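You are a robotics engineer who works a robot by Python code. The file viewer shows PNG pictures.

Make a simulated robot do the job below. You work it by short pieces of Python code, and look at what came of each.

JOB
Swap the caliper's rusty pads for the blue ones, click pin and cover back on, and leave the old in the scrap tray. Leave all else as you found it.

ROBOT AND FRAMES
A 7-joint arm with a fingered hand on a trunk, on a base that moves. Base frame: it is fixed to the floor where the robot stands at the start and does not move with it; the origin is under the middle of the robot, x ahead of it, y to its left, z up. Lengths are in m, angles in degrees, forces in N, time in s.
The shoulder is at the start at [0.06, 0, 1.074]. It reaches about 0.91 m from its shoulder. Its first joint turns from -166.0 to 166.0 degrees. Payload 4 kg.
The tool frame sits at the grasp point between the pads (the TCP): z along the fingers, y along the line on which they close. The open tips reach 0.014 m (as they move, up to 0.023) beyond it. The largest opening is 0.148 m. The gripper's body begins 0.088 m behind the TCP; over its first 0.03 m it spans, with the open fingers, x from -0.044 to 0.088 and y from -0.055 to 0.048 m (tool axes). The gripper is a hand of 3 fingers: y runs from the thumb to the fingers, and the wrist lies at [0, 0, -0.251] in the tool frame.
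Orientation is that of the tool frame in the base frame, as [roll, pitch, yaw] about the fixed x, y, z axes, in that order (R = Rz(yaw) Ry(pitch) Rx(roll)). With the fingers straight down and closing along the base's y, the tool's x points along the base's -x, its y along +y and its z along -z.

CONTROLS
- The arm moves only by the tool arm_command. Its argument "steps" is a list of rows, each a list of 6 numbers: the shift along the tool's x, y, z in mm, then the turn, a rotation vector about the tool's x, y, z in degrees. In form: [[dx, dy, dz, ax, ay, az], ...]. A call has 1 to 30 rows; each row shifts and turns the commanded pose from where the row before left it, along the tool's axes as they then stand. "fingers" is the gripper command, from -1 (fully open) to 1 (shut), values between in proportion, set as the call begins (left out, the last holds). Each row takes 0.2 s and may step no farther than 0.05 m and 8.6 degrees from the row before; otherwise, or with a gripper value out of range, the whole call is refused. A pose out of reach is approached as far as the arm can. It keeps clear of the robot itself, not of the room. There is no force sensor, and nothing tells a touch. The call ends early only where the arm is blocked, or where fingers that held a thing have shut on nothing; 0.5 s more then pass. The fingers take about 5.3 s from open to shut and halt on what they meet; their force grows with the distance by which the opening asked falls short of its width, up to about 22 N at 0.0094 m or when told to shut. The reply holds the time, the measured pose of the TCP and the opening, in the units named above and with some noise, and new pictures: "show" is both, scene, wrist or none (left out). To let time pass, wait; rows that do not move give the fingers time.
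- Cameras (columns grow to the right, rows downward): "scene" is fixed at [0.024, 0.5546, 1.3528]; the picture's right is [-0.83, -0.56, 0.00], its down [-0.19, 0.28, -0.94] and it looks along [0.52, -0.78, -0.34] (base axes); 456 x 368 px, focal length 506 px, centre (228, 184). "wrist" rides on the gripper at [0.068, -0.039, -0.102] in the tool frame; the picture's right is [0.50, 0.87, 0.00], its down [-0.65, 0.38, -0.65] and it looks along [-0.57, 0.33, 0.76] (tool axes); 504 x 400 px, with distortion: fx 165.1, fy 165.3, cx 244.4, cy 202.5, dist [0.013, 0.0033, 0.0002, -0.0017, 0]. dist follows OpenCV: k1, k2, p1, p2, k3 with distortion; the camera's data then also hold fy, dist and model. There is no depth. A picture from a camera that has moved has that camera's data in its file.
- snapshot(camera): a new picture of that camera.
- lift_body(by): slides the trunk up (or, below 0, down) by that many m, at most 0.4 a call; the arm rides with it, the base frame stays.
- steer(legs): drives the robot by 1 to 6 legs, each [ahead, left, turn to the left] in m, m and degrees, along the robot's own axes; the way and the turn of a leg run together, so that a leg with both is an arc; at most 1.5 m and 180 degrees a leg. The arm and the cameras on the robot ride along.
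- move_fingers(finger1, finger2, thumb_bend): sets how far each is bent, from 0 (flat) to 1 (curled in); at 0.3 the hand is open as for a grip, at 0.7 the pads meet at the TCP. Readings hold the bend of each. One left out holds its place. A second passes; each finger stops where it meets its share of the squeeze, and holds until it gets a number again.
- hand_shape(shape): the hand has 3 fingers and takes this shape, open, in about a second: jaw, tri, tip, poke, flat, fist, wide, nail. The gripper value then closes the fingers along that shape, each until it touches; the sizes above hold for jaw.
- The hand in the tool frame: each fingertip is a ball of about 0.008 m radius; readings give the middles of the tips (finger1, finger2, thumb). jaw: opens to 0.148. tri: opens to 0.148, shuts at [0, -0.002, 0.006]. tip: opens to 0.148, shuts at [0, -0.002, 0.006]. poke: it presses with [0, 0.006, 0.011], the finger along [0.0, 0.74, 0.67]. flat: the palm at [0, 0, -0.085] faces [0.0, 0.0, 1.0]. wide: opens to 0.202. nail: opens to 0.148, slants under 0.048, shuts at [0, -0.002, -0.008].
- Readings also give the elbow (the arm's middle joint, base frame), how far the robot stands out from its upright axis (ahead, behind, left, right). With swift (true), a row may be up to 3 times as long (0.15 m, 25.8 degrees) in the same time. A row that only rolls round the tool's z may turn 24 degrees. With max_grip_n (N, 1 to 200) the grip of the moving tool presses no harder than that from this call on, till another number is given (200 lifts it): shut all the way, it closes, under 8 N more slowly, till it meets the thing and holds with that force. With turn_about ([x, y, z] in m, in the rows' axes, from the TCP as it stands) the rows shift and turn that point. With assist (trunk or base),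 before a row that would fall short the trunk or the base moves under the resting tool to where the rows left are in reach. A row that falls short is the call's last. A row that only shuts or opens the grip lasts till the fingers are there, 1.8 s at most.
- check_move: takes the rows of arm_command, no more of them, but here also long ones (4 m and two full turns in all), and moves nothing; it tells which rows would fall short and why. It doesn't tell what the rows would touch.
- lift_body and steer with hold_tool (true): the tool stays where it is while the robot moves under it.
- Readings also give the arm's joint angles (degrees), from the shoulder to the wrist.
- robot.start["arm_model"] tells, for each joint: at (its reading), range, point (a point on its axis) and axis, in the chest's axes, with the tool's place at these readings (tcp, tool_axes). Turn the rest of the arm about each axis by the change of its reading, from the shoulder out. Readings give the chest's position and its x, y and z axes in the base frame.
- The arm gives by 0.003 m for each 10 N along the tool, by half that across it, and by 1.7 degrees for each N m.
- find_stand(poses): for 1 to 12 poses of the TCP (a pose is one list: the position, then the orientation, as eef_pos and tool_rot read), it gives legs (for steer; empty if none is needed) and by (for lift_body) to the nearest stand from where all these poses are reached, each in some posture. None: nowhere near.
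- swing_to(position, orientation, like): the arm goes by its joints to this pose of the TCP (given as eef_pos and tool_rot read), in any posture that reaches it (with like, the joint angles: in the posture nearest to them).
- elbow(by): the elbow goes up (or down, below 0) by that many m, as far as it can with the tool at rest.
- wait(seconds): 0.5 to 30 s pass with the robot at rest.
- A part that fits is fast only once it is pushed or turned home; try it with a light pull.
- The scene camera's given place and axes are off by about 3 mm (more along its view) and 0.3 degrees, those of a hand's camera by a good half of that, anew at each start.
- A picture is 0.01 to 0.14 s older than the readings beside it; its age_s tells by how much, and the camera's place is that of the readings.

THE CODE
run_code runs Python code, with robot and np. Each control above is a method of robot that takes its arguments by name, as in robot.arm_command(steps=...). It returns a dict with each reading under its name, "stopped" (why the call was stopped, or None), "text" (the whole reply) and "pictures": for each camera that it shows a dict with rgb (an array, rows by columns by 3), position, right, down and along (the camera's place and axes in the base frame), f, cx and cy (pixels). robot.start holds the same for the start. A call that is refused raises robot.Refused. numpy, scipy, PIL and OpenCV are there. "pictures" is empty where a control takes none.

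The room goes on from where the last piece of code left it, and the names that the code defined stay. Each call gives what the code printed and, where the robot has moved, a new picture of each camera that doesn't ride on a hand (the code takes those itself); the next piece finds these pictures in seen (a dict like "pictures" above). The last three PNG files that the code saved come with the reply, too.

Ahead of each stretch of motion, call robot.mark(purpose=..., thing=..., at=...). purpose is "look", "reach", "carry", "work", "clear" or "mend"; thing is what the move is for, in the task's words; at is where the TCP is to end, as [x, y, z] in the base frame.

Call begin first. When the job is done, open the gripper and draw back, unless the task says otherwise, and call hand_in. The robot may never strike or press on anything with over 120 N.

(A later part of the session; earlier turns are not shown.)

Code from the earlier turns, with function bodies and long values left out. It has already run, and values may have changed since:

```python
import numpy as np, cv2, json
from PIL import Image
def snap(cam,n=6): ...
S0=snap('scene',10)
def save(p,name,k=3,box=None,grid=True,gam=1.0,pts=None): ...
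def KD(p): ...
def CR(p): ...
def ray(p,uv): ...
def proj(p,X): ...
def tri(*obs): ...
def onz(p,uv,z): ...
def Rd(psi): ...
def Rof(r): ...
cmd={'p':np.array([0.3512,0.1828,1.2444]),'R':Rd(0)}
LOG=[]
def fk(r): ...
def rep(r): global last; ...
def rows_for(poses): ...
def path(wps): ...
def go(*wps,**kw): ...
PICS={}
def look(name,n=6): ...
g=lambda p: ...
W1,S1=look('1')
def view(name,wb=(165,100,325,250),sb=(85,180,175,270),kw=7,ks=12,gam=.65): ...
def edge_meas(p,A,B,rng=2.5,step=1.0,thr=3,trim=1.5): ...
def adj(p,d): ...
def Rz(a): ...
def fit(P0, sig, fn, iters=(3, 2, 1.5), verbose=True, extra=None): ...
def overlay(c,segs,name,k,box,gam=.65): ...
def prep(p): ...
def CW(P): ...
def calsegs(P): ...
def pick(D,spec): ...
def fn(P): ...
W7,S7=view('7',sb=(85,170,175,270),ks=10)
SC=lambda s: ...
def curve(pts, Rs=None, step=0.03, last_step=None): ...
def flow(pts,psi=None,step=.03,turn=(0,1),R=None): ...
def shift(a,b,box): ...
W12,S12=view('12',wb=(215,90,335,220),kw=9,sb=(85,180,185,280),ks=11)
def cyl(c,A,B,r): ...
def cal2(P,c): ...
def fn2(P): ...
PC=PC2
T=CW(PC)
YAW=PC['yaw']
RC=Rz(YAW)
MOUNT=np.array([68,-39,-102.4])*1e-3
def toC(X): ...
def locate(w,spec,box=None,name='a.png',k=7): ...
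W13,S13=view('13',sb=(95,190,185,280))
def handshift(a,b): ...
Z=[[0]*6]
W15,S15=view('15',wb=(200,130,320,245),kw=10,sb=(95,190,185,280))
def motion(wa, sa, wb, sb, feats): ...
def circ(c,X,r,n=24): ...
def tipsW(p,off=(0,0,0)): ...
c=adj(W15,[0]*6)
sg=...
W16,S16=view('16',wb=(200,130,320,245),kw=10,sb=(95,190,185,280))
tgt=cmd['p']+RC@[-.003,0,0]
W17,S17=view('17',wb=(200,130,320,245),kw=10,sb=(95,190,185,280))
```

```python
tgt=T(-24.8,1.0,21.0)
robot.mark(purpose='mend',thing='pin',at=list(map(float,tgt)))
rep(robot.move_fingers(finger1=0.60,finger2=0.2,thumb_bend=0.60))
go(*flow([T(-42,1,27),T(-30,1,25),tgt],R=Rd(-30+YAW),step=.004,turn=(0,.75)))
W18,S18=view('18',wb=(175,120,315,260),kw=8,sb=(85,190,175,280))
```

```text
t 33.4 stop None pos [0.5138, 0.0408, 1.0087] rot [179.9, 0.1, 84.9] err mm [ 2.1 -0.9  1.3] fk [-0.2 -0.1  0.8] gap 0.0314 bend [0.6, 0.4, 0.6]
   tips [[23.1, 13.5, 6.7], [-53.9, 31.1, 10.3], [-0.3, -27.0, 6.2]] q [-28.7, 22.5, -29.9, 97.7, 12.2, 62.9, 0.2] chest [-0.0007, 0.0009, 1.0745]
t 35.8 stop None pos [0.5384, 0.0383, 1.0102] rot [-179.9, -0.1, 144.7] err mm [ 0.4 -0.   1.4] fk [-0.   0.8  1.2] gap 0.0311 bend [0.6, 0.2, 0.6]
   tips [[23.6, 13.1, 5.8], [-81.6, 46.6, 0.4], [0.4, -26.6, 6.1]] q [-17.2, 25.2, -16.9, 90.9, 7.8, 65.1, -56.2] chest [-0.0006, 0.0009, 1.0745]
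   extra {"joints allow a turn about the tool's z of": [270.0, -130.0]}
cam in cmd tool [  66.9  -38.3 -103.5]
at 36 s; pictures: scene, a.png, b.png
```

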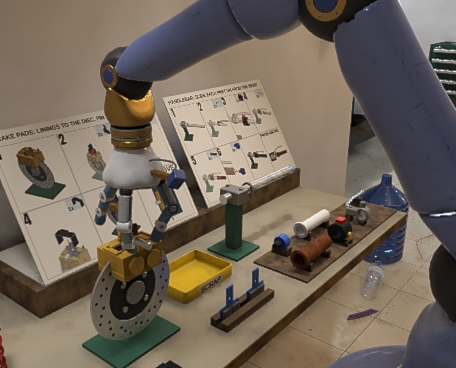

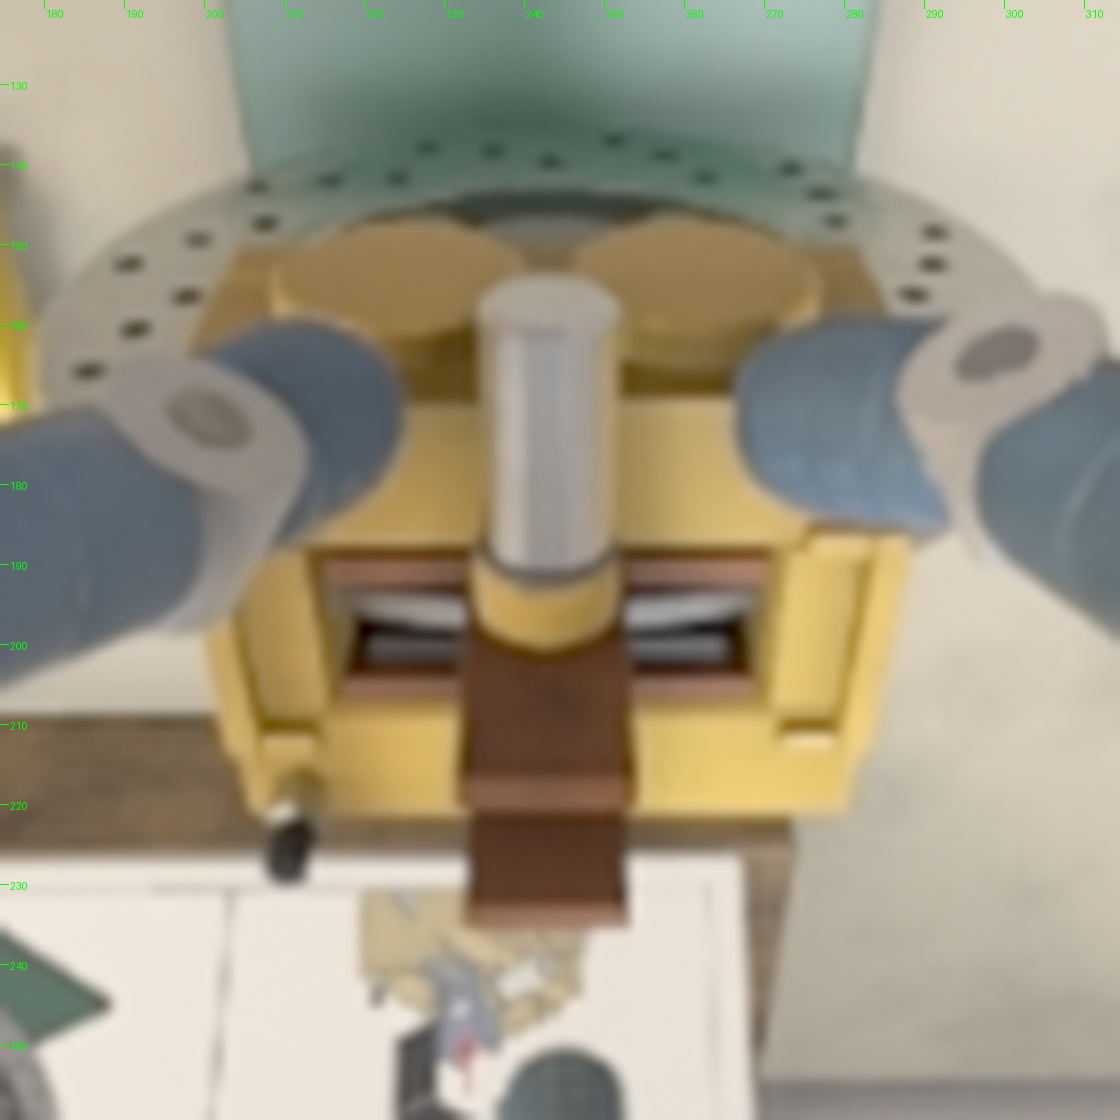

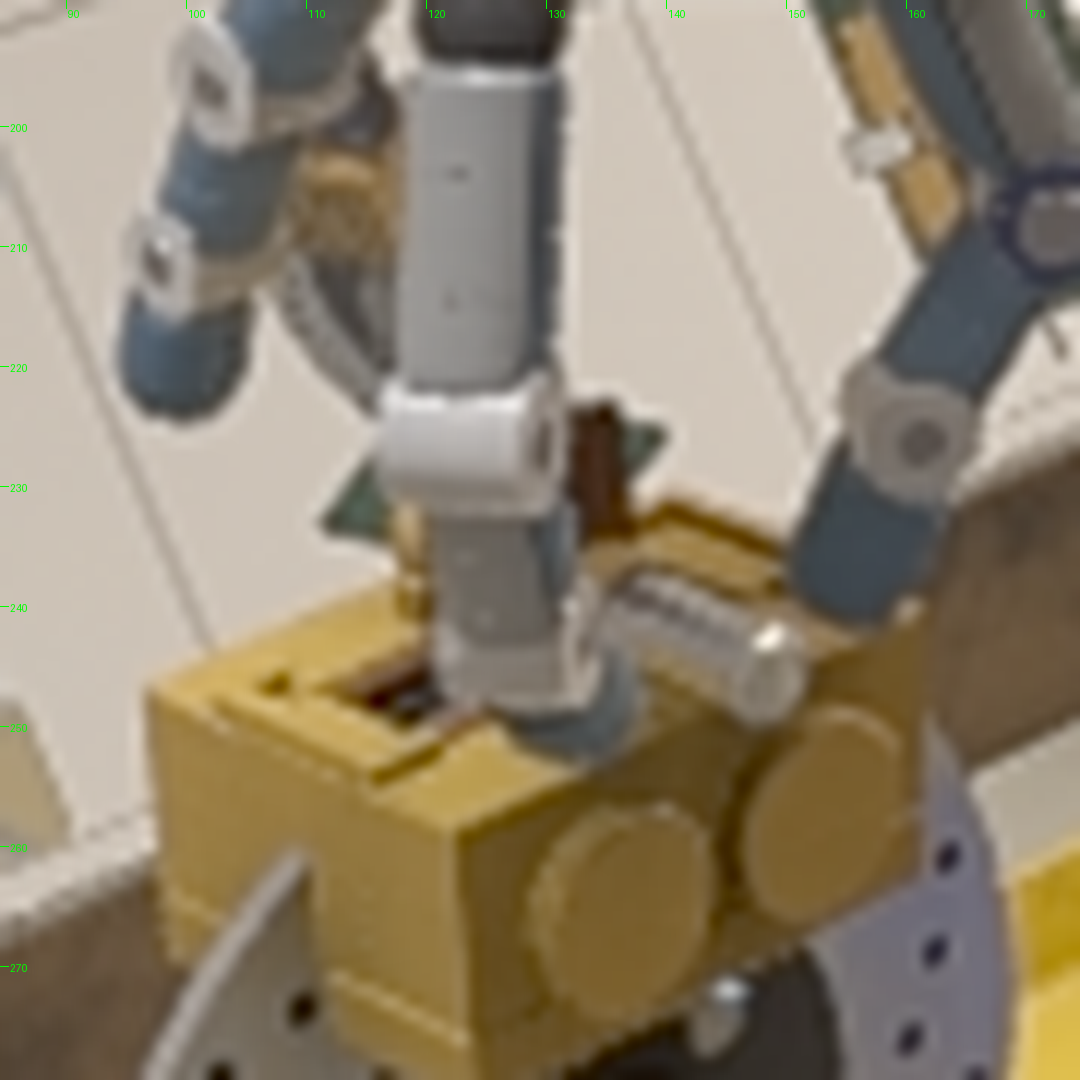

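```python
SP18='bN:.2:.4 bN:.6:.75 bF:0:.35 bF:.65:.85 bL:.5:1 bR:.6:1 p1 p2 wN:0:.3 wN:.7:1 wF:0:.25 wF:.75:1 wL wR gN gL:0:.3 gR:0:.3'
c18=locate(W18,SP18,(175,100,315,260),'c.png')
tgt=cmd['p']+RC@[0,-.0024,-.0013]
robot.mark(purpose='reach',thing='pin',at=list(map(float,tgt)))
go((tgt,None,.003))
W19,S19=look('19',4);c19=locate(W19,SP18)
rep(robot.move_fingers(finger1=0.70,thumb_bend=0.70))
W20,S20=view('20',wb=(175,120,315,260),kw=8,sb=(85,190,175,280))
motion(W19,S19,W20,S20,[((228,208,262,238),T(0,0,30))])
```

```text
c0=1.35(0.22) c1=-0.22(0.18) c2=-1.77(0.18) c3=0.11(0.05) c4=0.08(0.06) c5=0.01(0.08)
rms px [0.19]
tcp in caliper [-22.65   0.94  19.87] cmd [-24.8   1.   21. ] rot err [ 0.11  0.29 -0.1 ]
t 36.5 stop None pos [0.5388, 0.0357, 1.0085] rot [180.0, 0.0, 144.7] err mm [ 1.  -0.2  1. ] fk [-0.7 -0.1  1.3] gap 0.0311 bend [0.6, 0.2, 0.6]
   tips [[23.6, 13.1, 5.8], [-81.6, 46.6, 0.4], [0.4, -26.6, 6.1]] q [-16.9, 25.1, -17.0, 91.3, 7.9, 64.8, -56.6] chest [-0.0007, 0.0009, 1.0745]
   extra {"joints allow a turn about the tool's z of": [270.0, -130.0]}
c0=1.72(0.21) c1=0.52(0.19) c2=-0.19(0.19) c3=0.06(0.05) c4=0.11(0.06) c5=-0.00(0.08)
rms px [0.22]
tcp in caliper [-22.62  -1.65  18.56] cmd [-24.8  -1.4  19.7] rot err [ 0.09  0.21 -0.29]
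t 37.8 stop None pos [0.5374, 0.0327, 1.0088] rot [-179.8, -0.1, 144.6] err mm [-0.4 -3.2  1.3] fk [-1.  -3.9  1.7] gap 0.0082 bend [0.64, 0.2, 0.7]
   tips [[12.6, 11.3, 8.4], [-81.6, 46.6, 0.4], [-0.5, -8.0, 6.0]] q [-16.8, 25.0, -17.0, 91.4, 7.7, 64.9, -56.6] chest [-0.0002, -0.0011, 1.0742]
cam in cmd tool [  67.4  -42.4 -103.4]
scene shift (array([ 1.6199, -0.3079]), 0.989) commanded [0. 0.]
(array([2.8228, 0.7591], dtype=float32), 0.995)
moved [-1.   -2.33  0.07] cmd [0. 0. 0.]
at 38 s; pictures: scene, c.png, a.png, b.png
```

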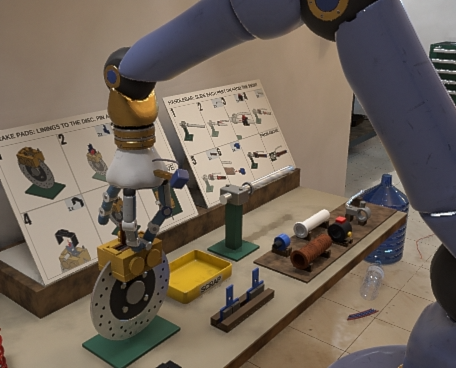

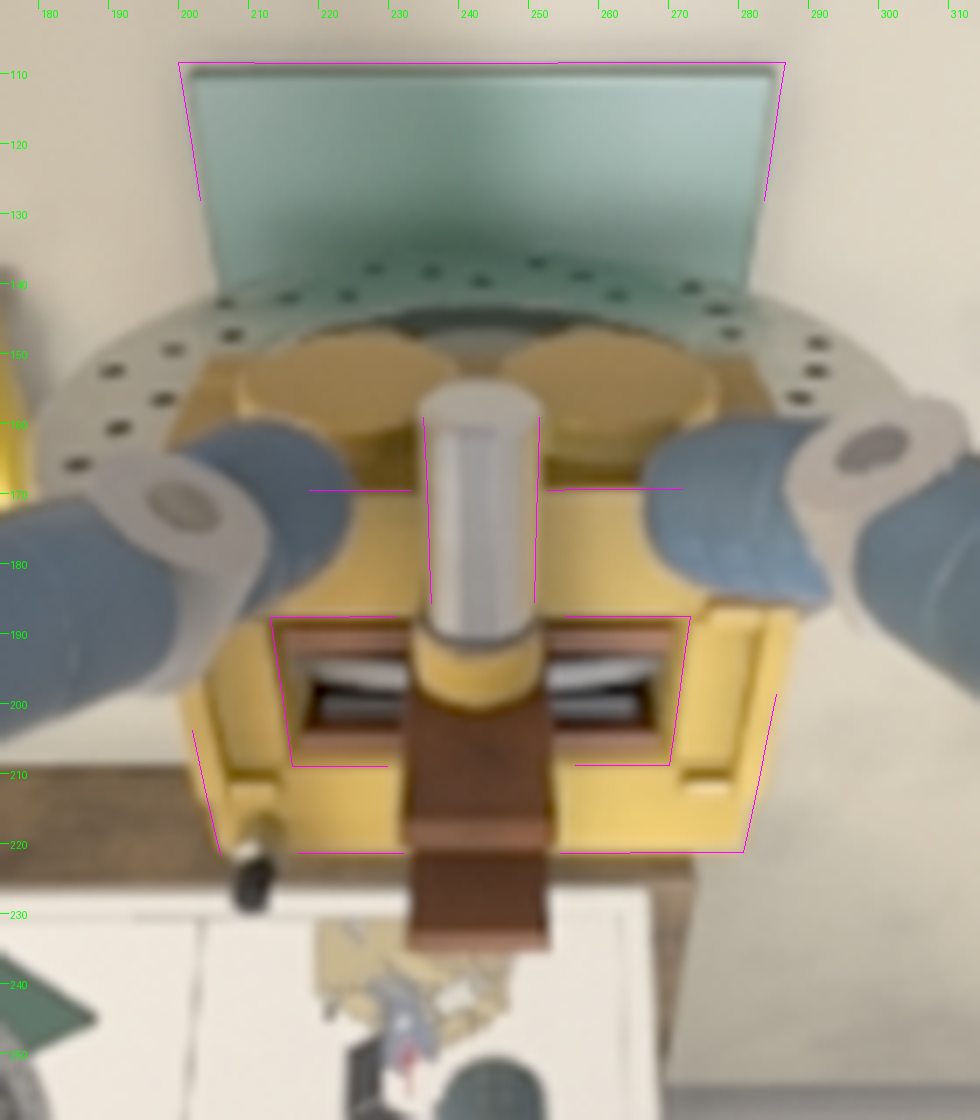

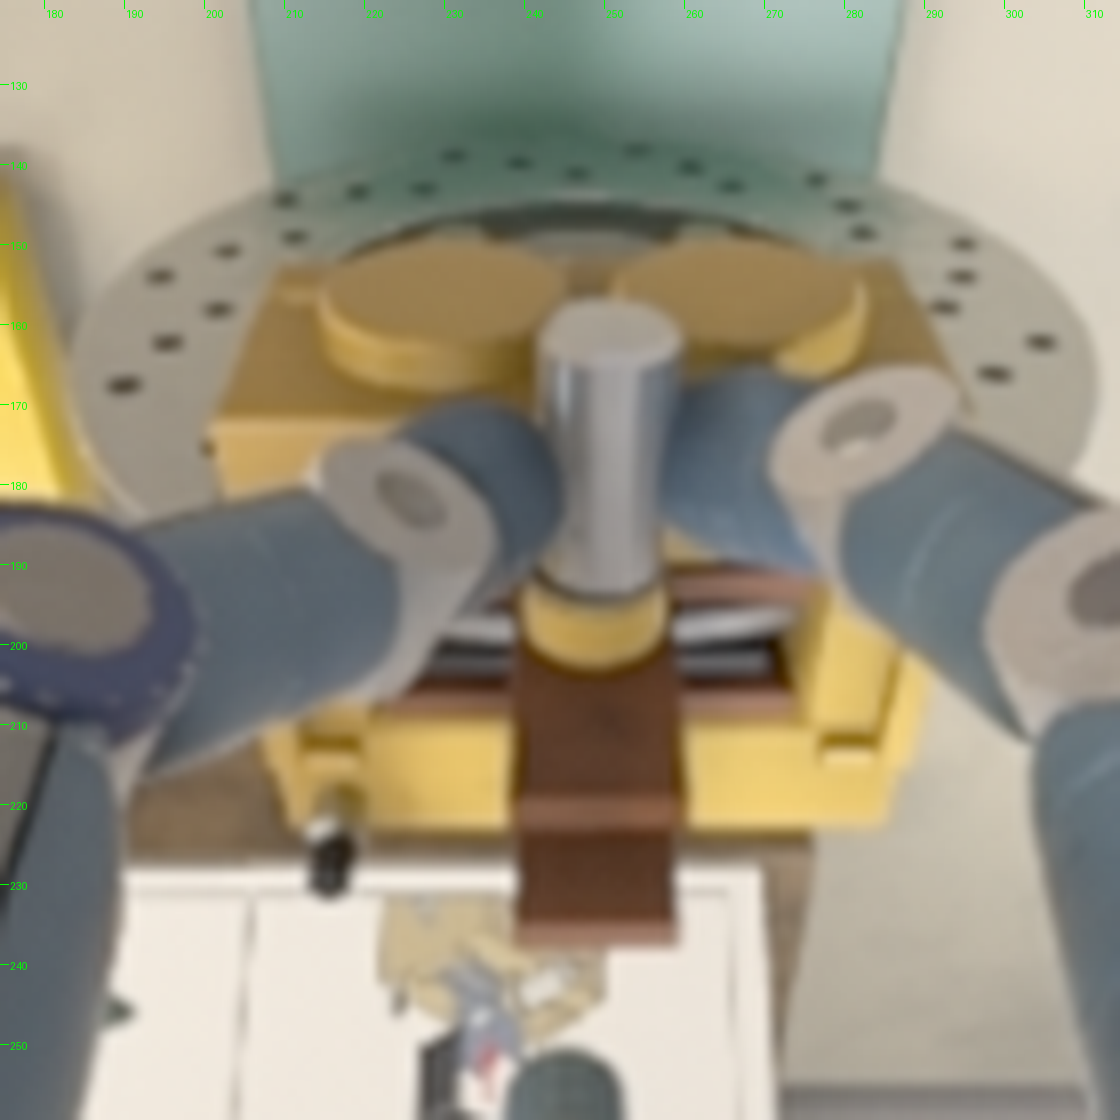

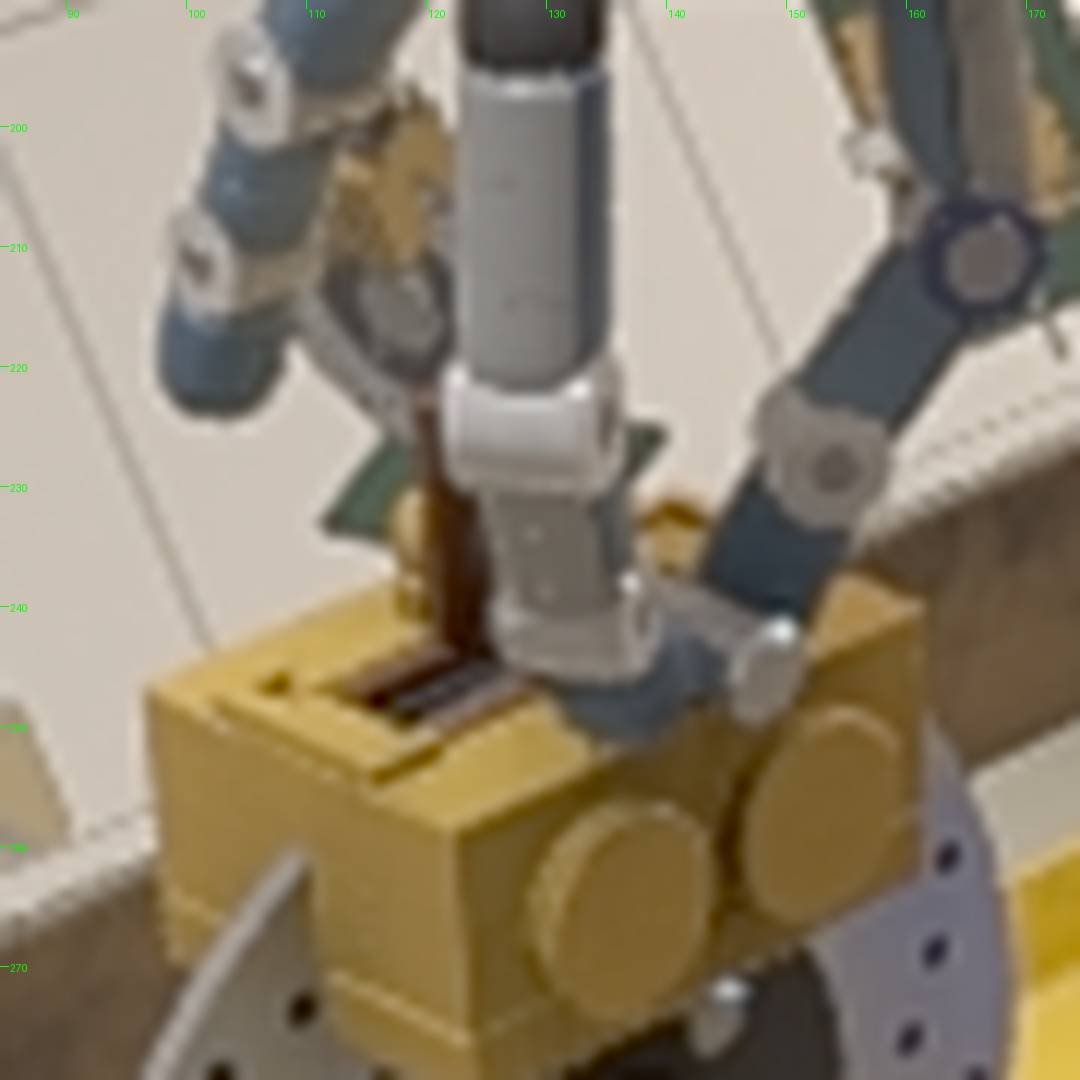

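```python
p1=cmd['p']+RC@[-.002,-.0026,0];tgt=p1+RC@[-.008,0,0]
robot.mark(purpose='work',thing='pin',at=list(map(float,tgt)))
go((p1,None,.004),(tgt,None,.002))
W21,S21=view('21',wb=(175,120,315,260),kw=8,sb=(85,190,175,280))
motion(W20,S20,W21,S21,[((234,210,266,240),T(0,0,30))])
```

```text
t 39.1 stop None pos [0.5306, 0.0297, 1.0085] rot [-180.0, 0.2, 144.5] err mm [ 3.  -4.5  1. ] fk [ 2.9 -4.7  1.6] gap 0.0077 bend [0.63, 0.2, 0.73]
   tips [[12.4, 15.8, 9.8], [-81.6, 46.6, 0.4], [0.6, -1.8, 2.7]] q [-17.0, 23.6, -17.2, 93.6, 7.3, 63.7, -56.5] chest [0.0005, -0.0007, 1.075]
   extra {"joints allow a turn about the tool's z of": [270.0, -130.0]}
cam in cmd tool [  63.1  -41.6 -102.6]
scene shift (array([4.6702, 0.9187]), 0.992) commanded [5.87 0.87]
(array([4.41  , 2.9359], dtype=float32), 0.915)
moved [-3.96 -3.98 -0.4 ] cmd [-10.   -2.6   0. ]
at 39 s; pictures: scene, a.png, b.png
```

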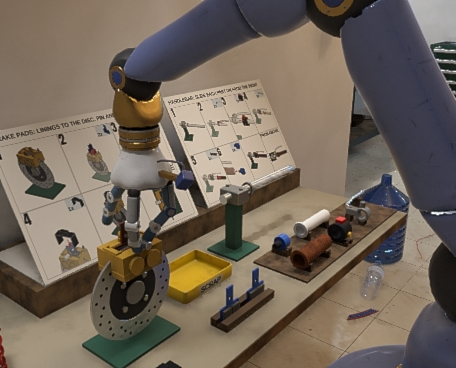

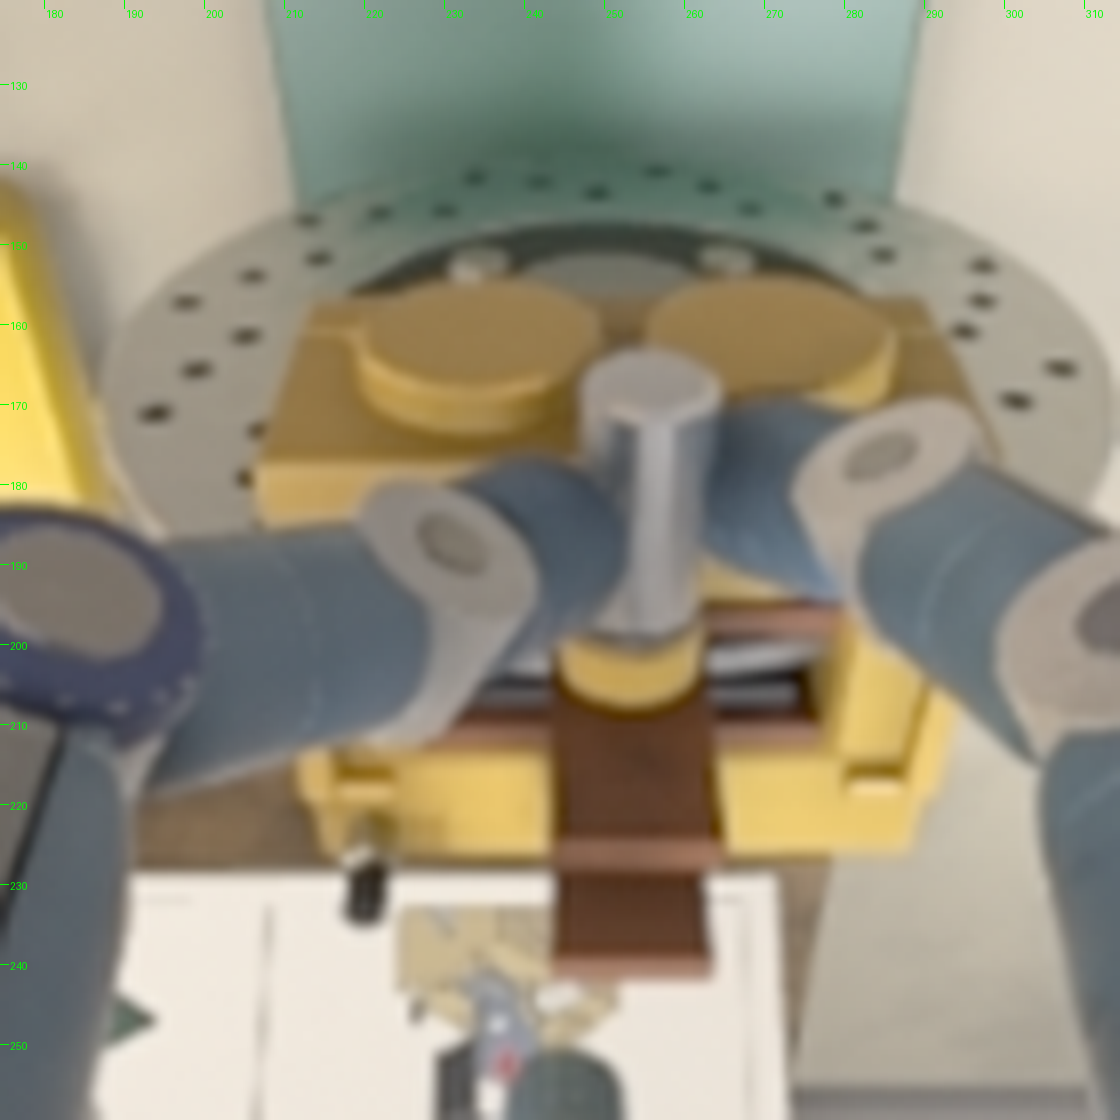

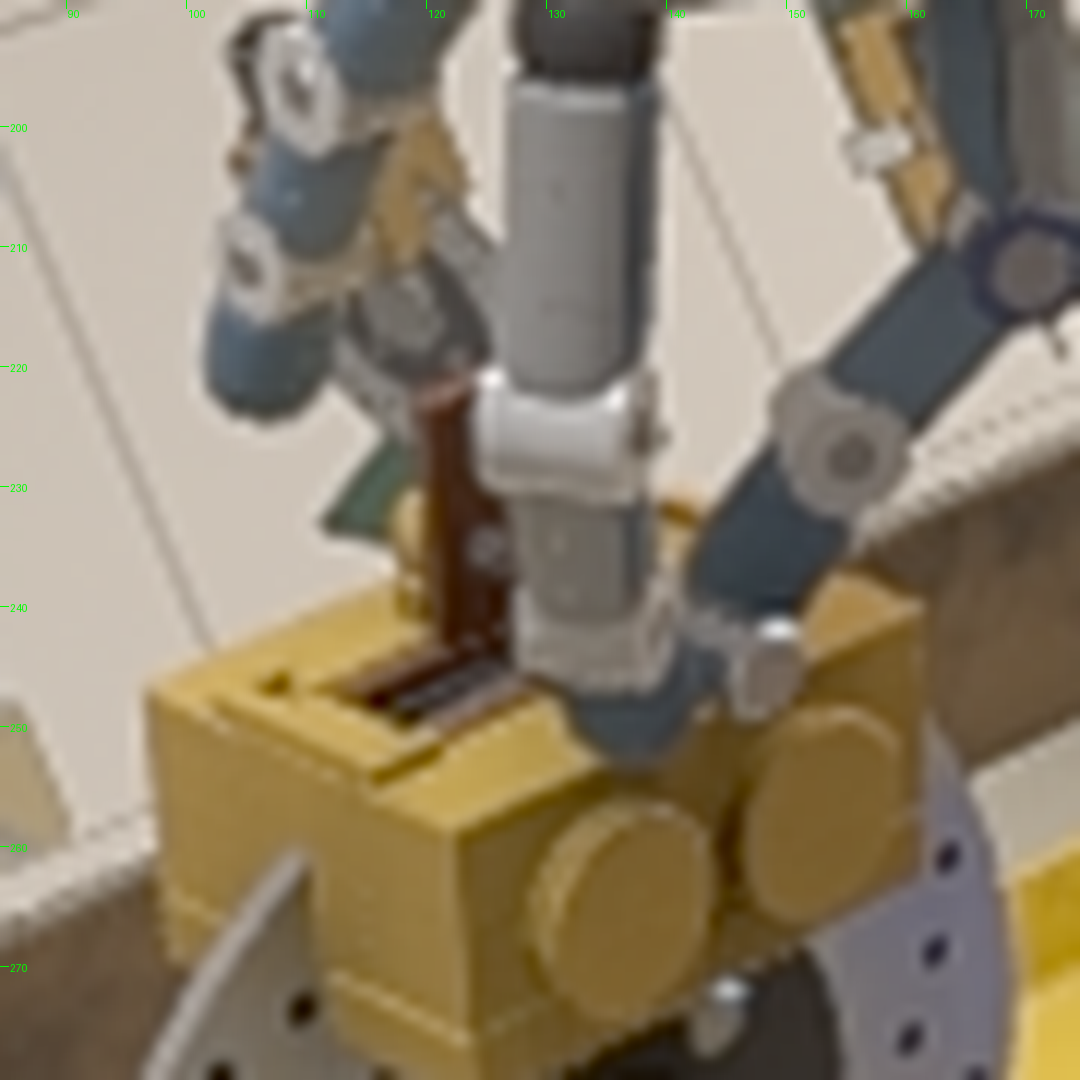

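```python
print(shift(S18,S21,(144,241,154,251)),shift(S18,S21,(94,252,160,285)))
tgt=cmd['p']+RC@[0,-.003,0.0005]
robot.mark(purpose='work',thing='pin',at=list(map(float,tgt)))
go((tgt,None,.0015))
W22,S22=view('22',wb=(175,120,315,260),kw=8,sb=(85,190,175,280))
motion(W21,S21,W22,S22,[((240,214,270,244),T(0,0,30))])
```

```text
(array([236.878 , 109.2113], dtype=float32), 0.749) (array([ 0.0169, -0.004 ], dtype=float32), 0.986)
t 39.8 stop None pos [0.5296, 0.0287, 1.0079] rot [-179.9, 0.2, 144.5] err mm [ 2.2 -2.5 -0.1] fk [ 2.5 -2.1  1. ] gap 0.0076 bend [0.63, 0.2, 0.74]
   tips [[12.4, 15.8, 9.8], [-81.6, 46.6, 0.4], [-0.4, 0.1, 1.1]] q [-16.8, 23.6, -17.2, 93.6, 7.4, 63.8, -56.7] chest [0.0002, -0.0002, 1.0749]
   extra {"joints allow a turn about the tool's z of": [270.0, -130.0]}
cam in cmd tool [  64.4  -39.4 -102.1]
scene shift (array([ 0.6771, -0.19  ]), 0.989) commanded [ 1.51 -0.8 ]
(array([0.5348, 0.3172], dtype=float32), 0.996)
moved [-0.89 -0.52  0.38] cmd [ 0.  -3.   0.5]
at 40 s; pictures: scene, a.png, b.png
```

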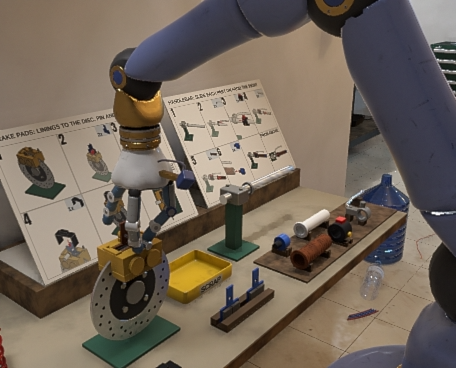

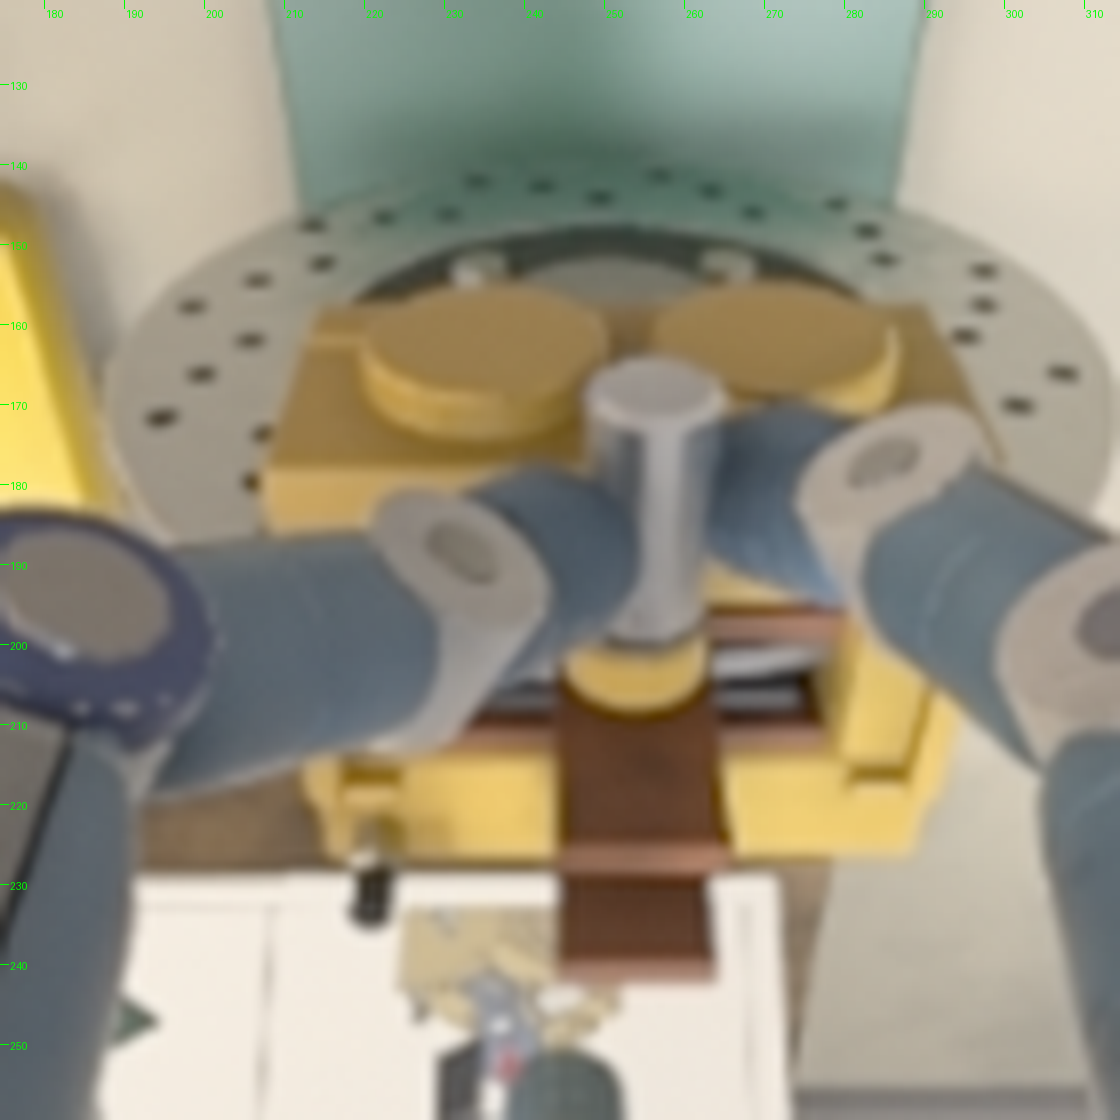

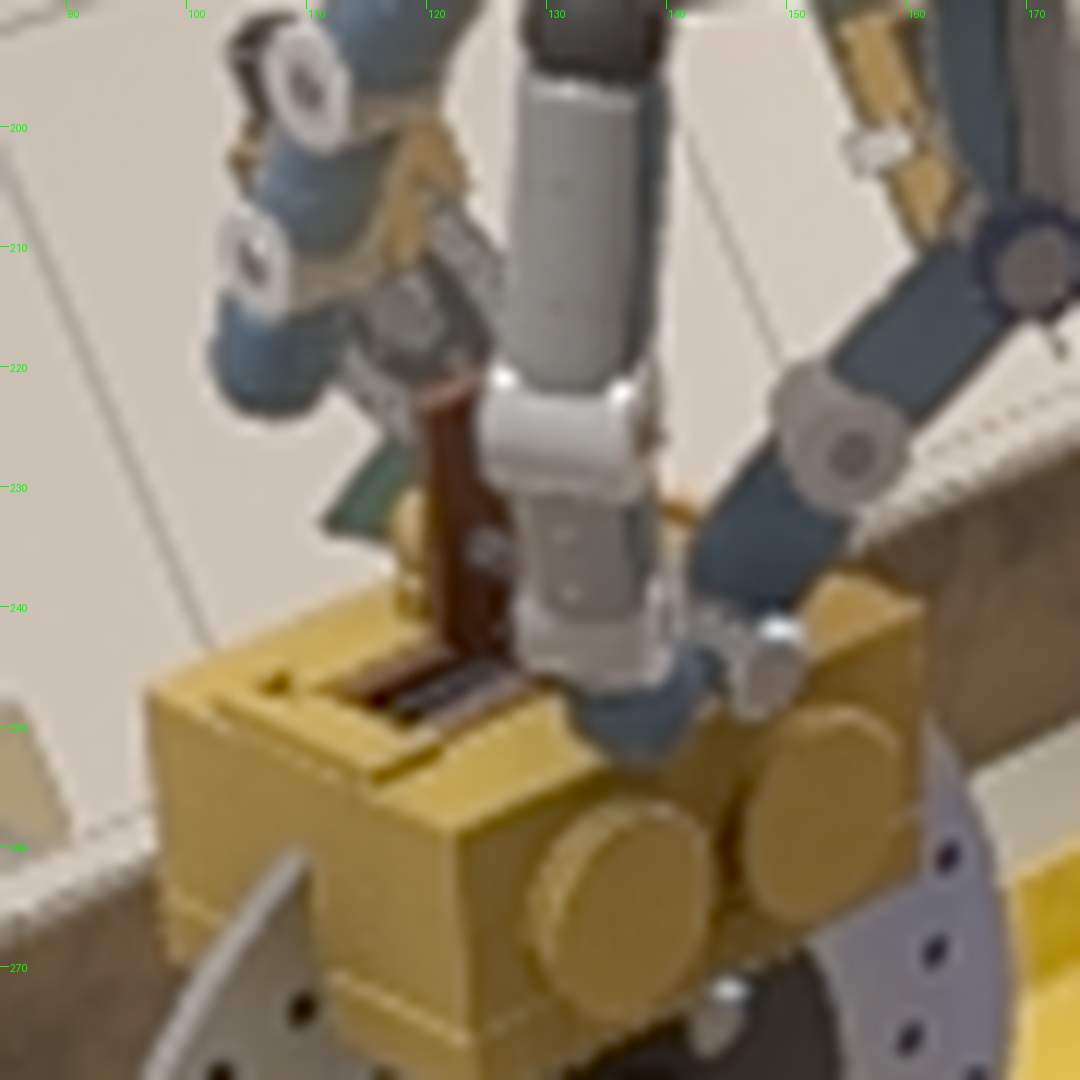

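```python
def montage(ps,box,k,name,cols=3,gam=.7):
    ims=[]
    for p in ps: save(p,'tmp.jpg',k,box,gam=gam);ims.append(Image.open('tmp.jpg').copy())
    w,h=ims[0].size;M=Image.new('RGB',(w*cols,h*((len(ims)+cols-1)//cols)))
    for i,m in enumerate(ims):M.paste(m,(i%cols*w,i//cols*h))
    M.save(name)
montage([S0,S12,S18,S20,S21,S22],(132,232,160,256),16,'a.png')
for c,r in LOG[-12:]: print(r['t'],r['chest position'],r['chest axes'][0],r['chest axes'][1],r['robot x, y, heading'],r['tool_rot'])
save(W22,'b.png',3)
```

```text
24.7 [-0.0008, 0.0009, 1.0745] [1.0, 0.0, 0.0] [0.0, 1.0, 0.0] [-0.0018, 0.0028, 0.1] [179.8, 0.1, 84.9]
25.4 [-0.0007, 0.0009, 1.0745] [1.0, 0.0, 0.0] [0.0, 1.0, -0.0001] [-0.0018, 0.0028, 0.1] [179.8, 0.1, 84.9]
26.2 [-0.0007, 0.0008, 1.0745] [1.0, -0.0001, -0.0001] [0.0001, 1.0, 0.0] [-0.0018, 0.0028, 0.1] [179.8, 0.1, 84.9]
27.4 [-0.0006, 0.0007, 1.0745] [1.0, -0.0001, -0.0002] [0.0001, 1.0, 0.0001] [-0.0018, 0.0028, 0.1] [179.7, 0.1, 84.9]
29.5 [-0.0006, 0.0007, 1.0745] [1.0, 0.0, -0.0002] [0.0, 1.0, 0.0002] [-0.0018, 0.0028, 0.1] [179.7, 0.1, 84.9]
30.7 [-0.0006, 0.0006, 1.0745] [1.0, 0.0, -0.0002] [0.0, 1.0, 0.0002] [-0.0018, 0.0028, 0.1] [179.6, 0.0, 84.7]
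33.4 [-0.0007, 0.0009, 1.0745] [1.0, 0.0, -0.0001] [0.0, 1.0, -0.0001] [-0.0018, 0.0028, 0.1] [179.9, 0.1, 84.9]
35.8 [-0.0006, 0.0009, 1.0745] [1.0, 0.0, -0.0002] [0.0, 1.0, -0.0001] [-0.0018, 0.0028, 0.1] [-179.9, -0.1, 144.7]
36.5 [-0.0007, 0.0009, 1.0745] [1.0, 0.0, -0.0001] [0.0, 1.0, -0.0001] [-0.0018, 0.0028, 0.1] [180.0, 0.0, 144.7]
37.8 [-0.0002, -0.0011, 1.0742] [1.0, -0.0004, 0.0006] [0.0004, 1.0, 0.0005] [-0.0019, 0.0027, 0.1] [-179.8, -0.1, 144.6]
39.1 [0.0005, -0.0007, 1.075] [1.0, -0.0003, -0.0006] [0.0003, 1.0, 0.0008] [-0.0016, 0.0028, 0.1] [-180.0, 0.2, 144.5]
39.8 [0.0002, -0.0002, 1.0749] [1.0, 0.0003, -0.0006] [-0.0003, 1.0, 0.0004] [-0.0018, 0.0028, 0.1] [-179.9, 0.2, 144.5]
at 40 s; pictures: a.png, b.png
```

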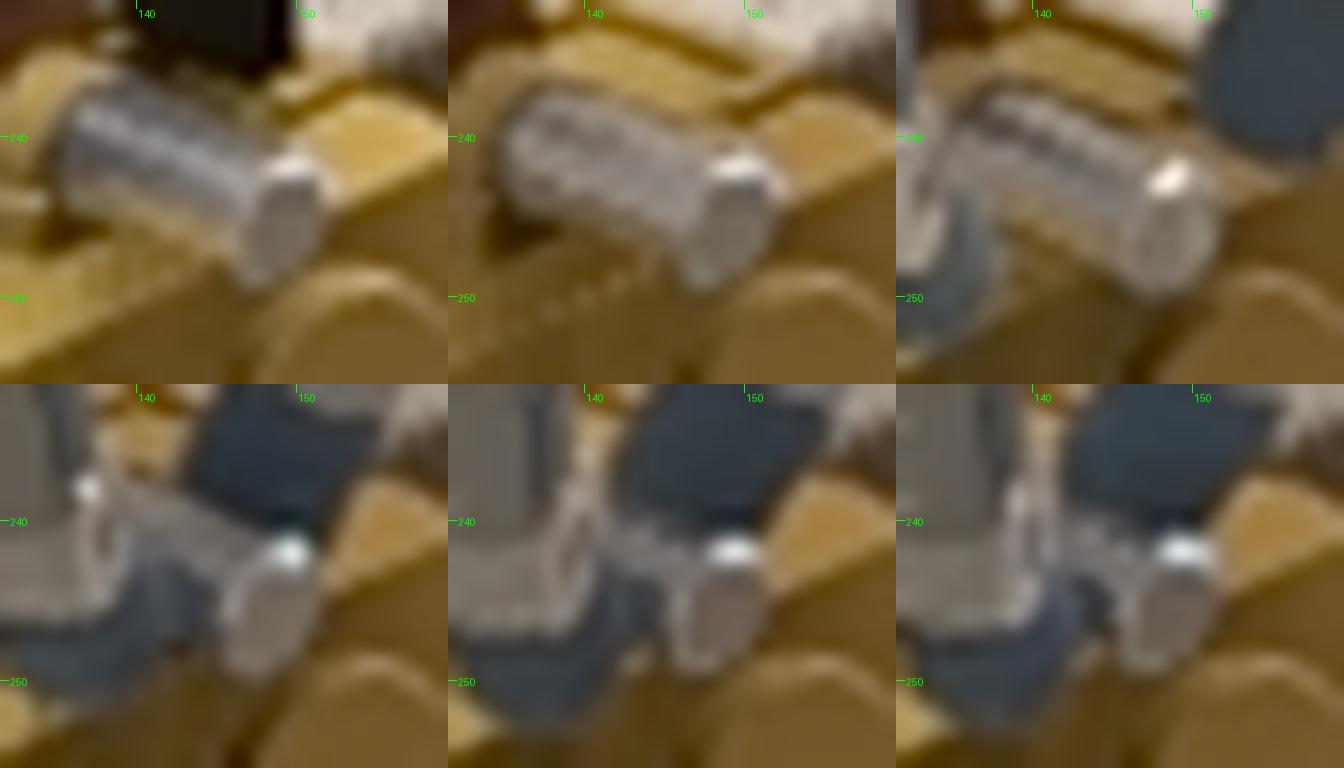

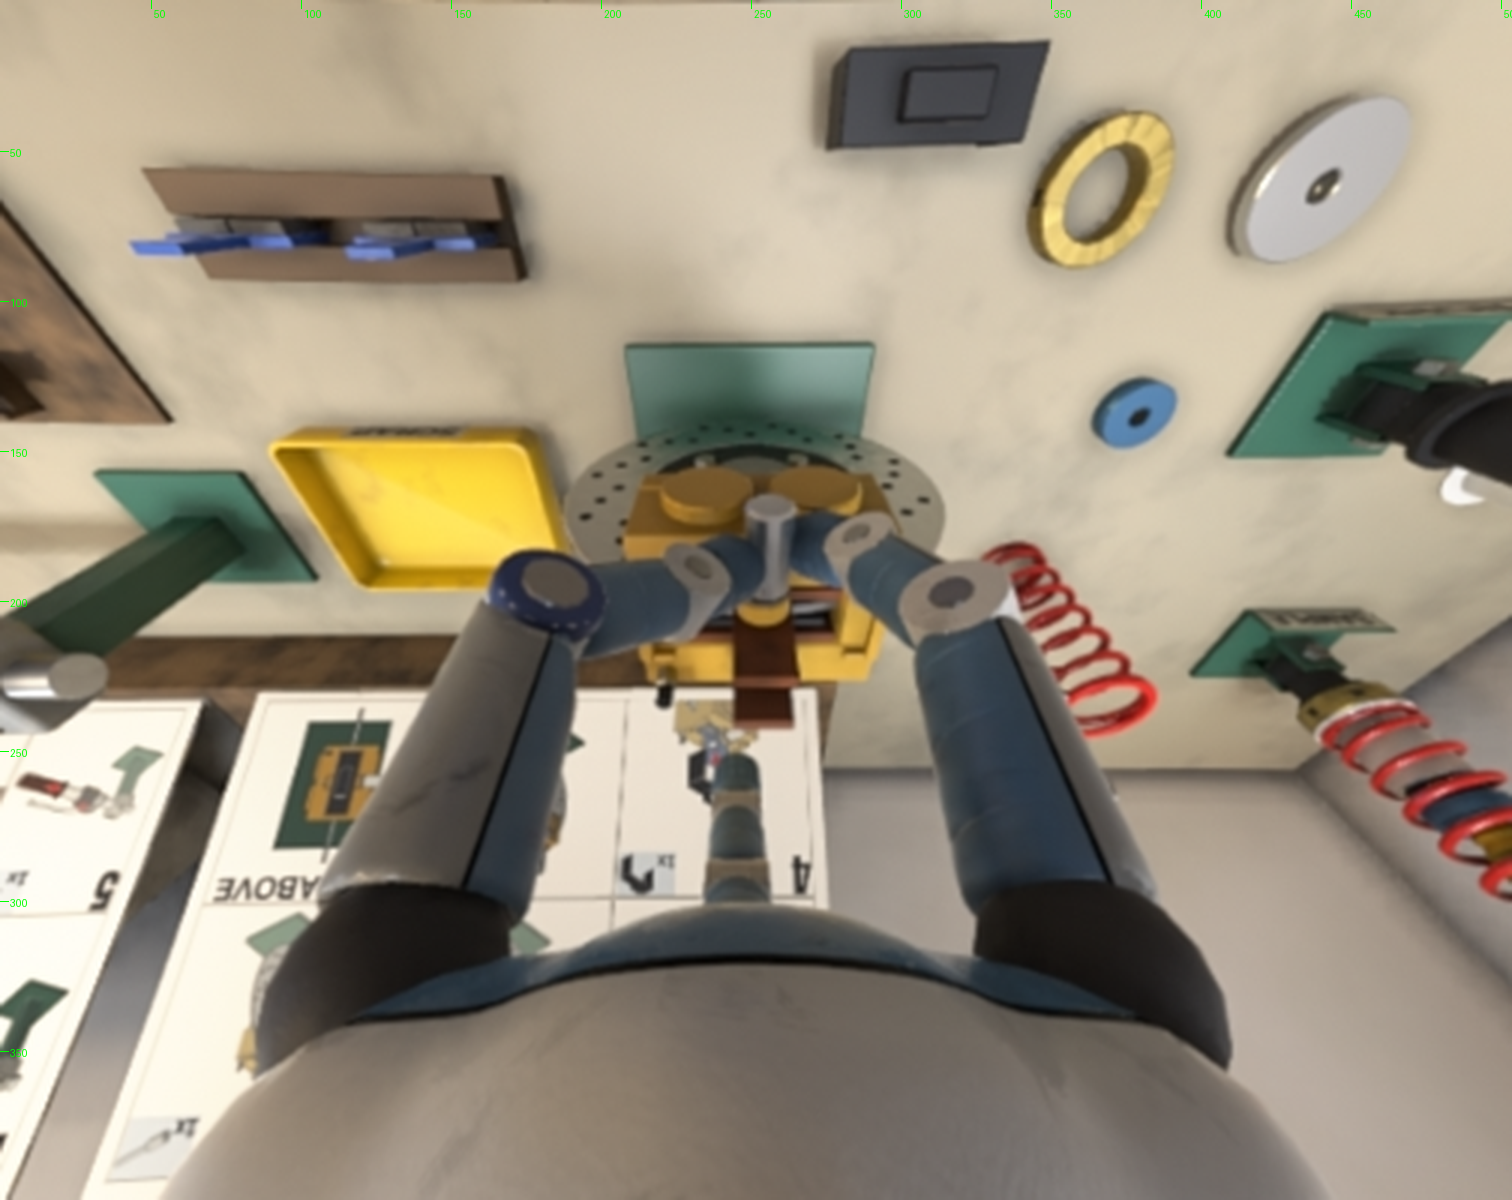

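```python
tgt=cmd['p']+RC@[-.003,-.001,0]
robot.mark(purpose='work',thing='pin',at=list(map(float,tgt)))
go((tgt,None,.001))
W23,S23=view('23',wb=(175,120,315,260),kw=8,sb=(85,190,175,280))
motion(W22,S22,W23,S23,[((240,214,270,244),T(0,0,30))])
```

```text
t 40.9 stop None pos [0.5289, 0.0281, 1.0083] rot [-180.0, 0.3, 144.5] err mm [ 4.6 -2.4  0.3] fk [ 3.3 -3.1 -0.6] gap 0.0078 bend [0.62, 0.2, 0.75]
   tips [[12.2, 18.1, 9.9], [-81.6, 46.6, 0.4], [0.5, 0.9, -0.4]] q [-16.8, 23.1, -17.2, 94.3, 7.2, 63.5, -56.8] chest [0.0005, -0.0005, 1.0733]
   extra {"joints allow a turn about the tool's z of": [270.0, -130.0]}
cam in cmd tool [  63.7  -38.8 -101.4]
scene shift (array([ 1.1245, -0.2085]), 0.975) commanded [1.88 0.22]
(array([1.4384, 0.3702], dtype=float32), 0.994)
moved [-0.9  -1.3   0.29] cmd [-3. -1.  0.]
at 41 s; pictures: scene, a.png, b.png
```

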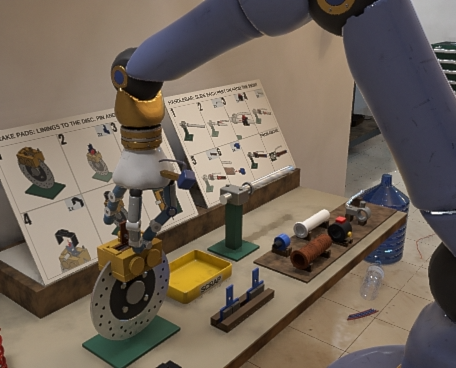

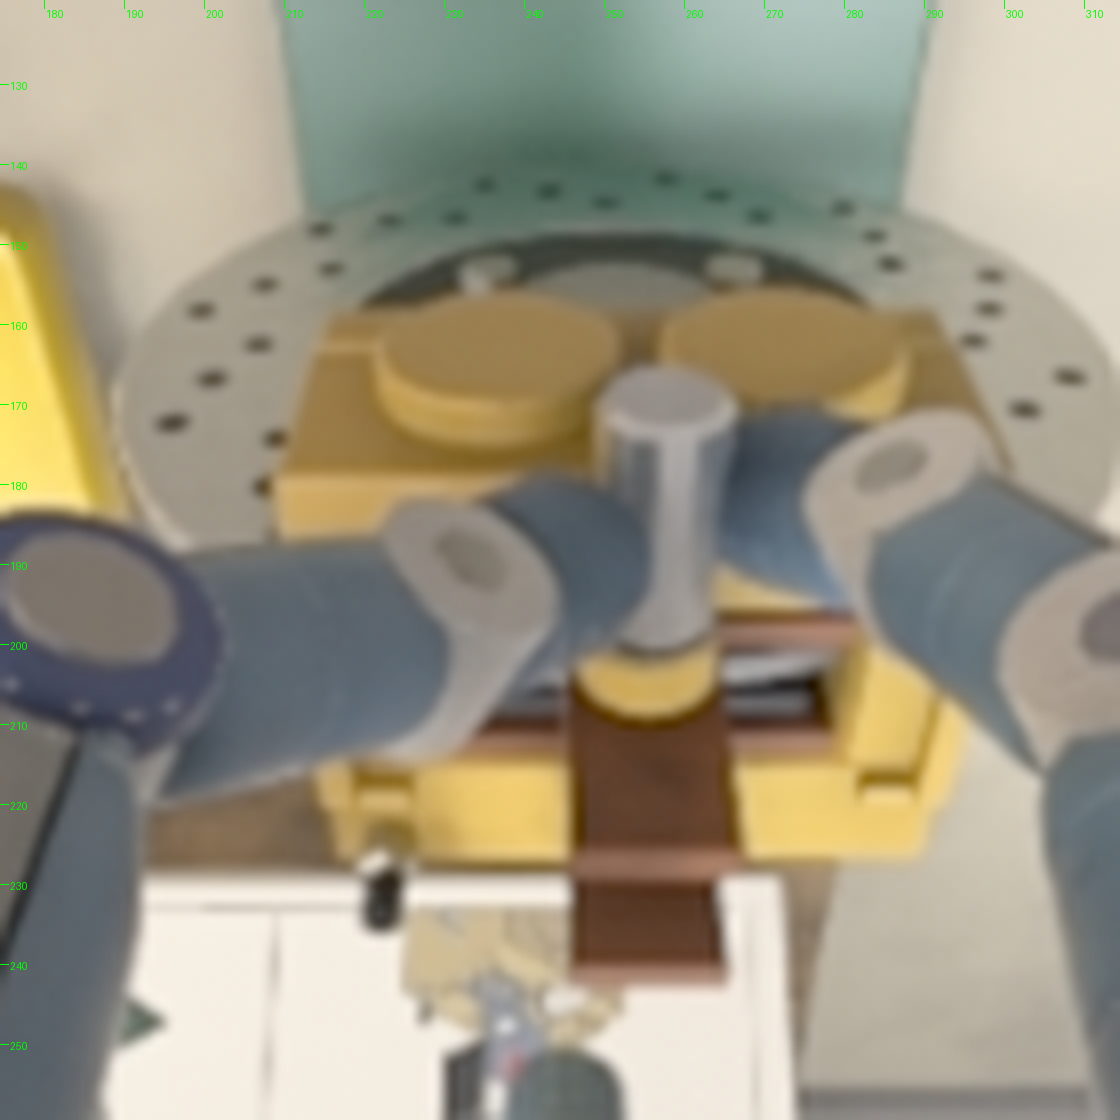

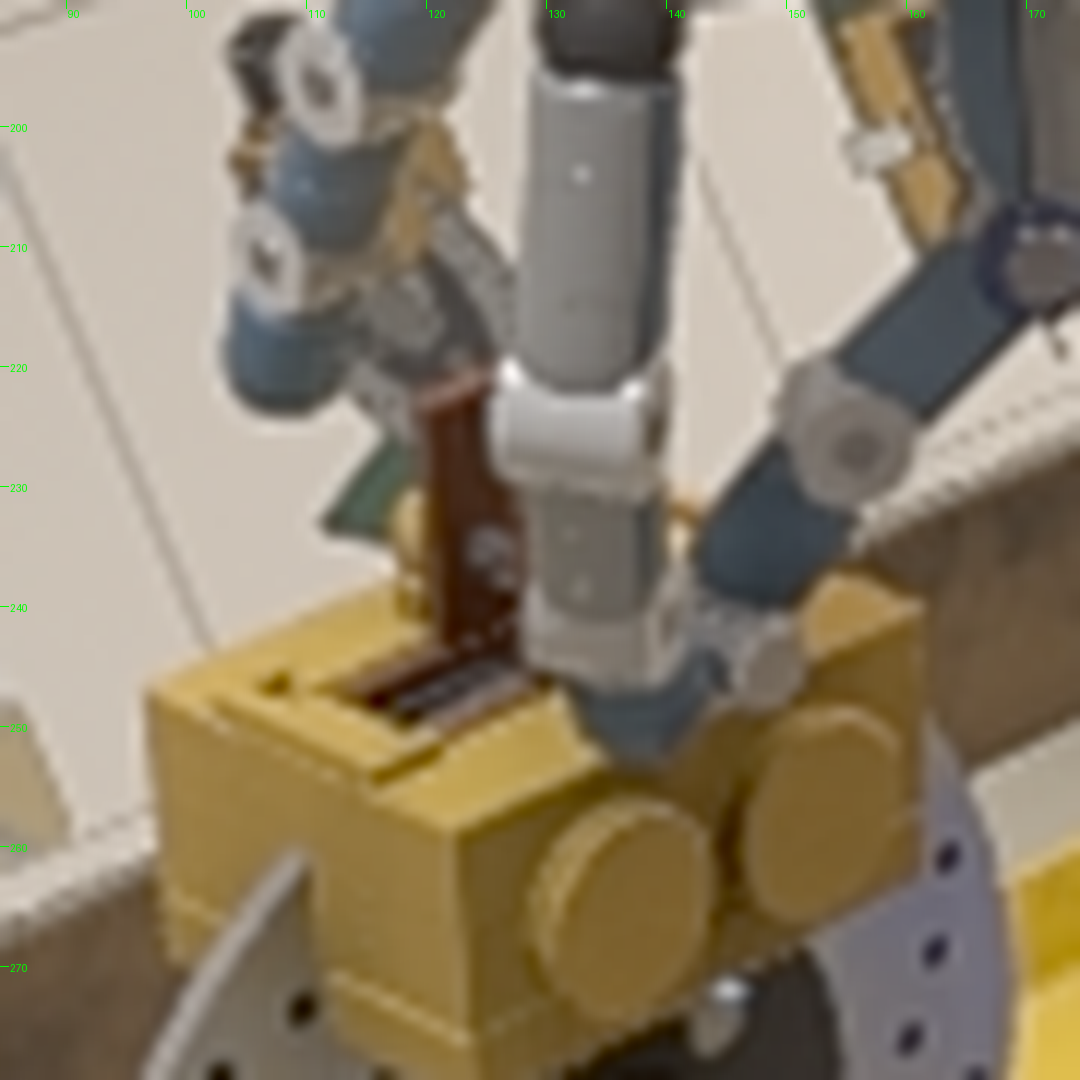

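```python
o=fn2(PC);w1=o[1][0]
for z in (12.4,14): print(toC(onz(w1,(256.7,152.3),T(0,0,z)[2])), toC(onz(w1,(231.4,137.3),T(0,0,z)[2])))
montage([S0,S7,S12,S21],(108,222,136,250),20,'a.png',cols=2)
Sa=dict(S0,rgb=np.mean([PICS[k][1]['rgb'] for k in('0','8','9','10','11')],0))
src=np.float32([[107,122],[153,112],[173,162],[131,176]]);H=cv2.getPerspectiveTransform(src,np.float32([[0,0],[900,0],[900,900],[0,900]]))
Image.fromarray(np.clip(cv2.warpPerspective(Sa['rgb'].astype(np.float32),H,(900,900),flags=cv2.INTER_LANCZOS4),0,255).astype(np.uint8)).save('b.png')
save(W1,'c.png',24,(235,130,280,175),gam=.9)
```

```text
[22.0752 -0.6987 12.4   ] [-12.0659  -0.6415  12.4   ]
[21.5985 -0.1498 14.    ] [-12.2525  -0.0931  14.    ]
at 41 s; pictures: a.png, b.png, c.png
```

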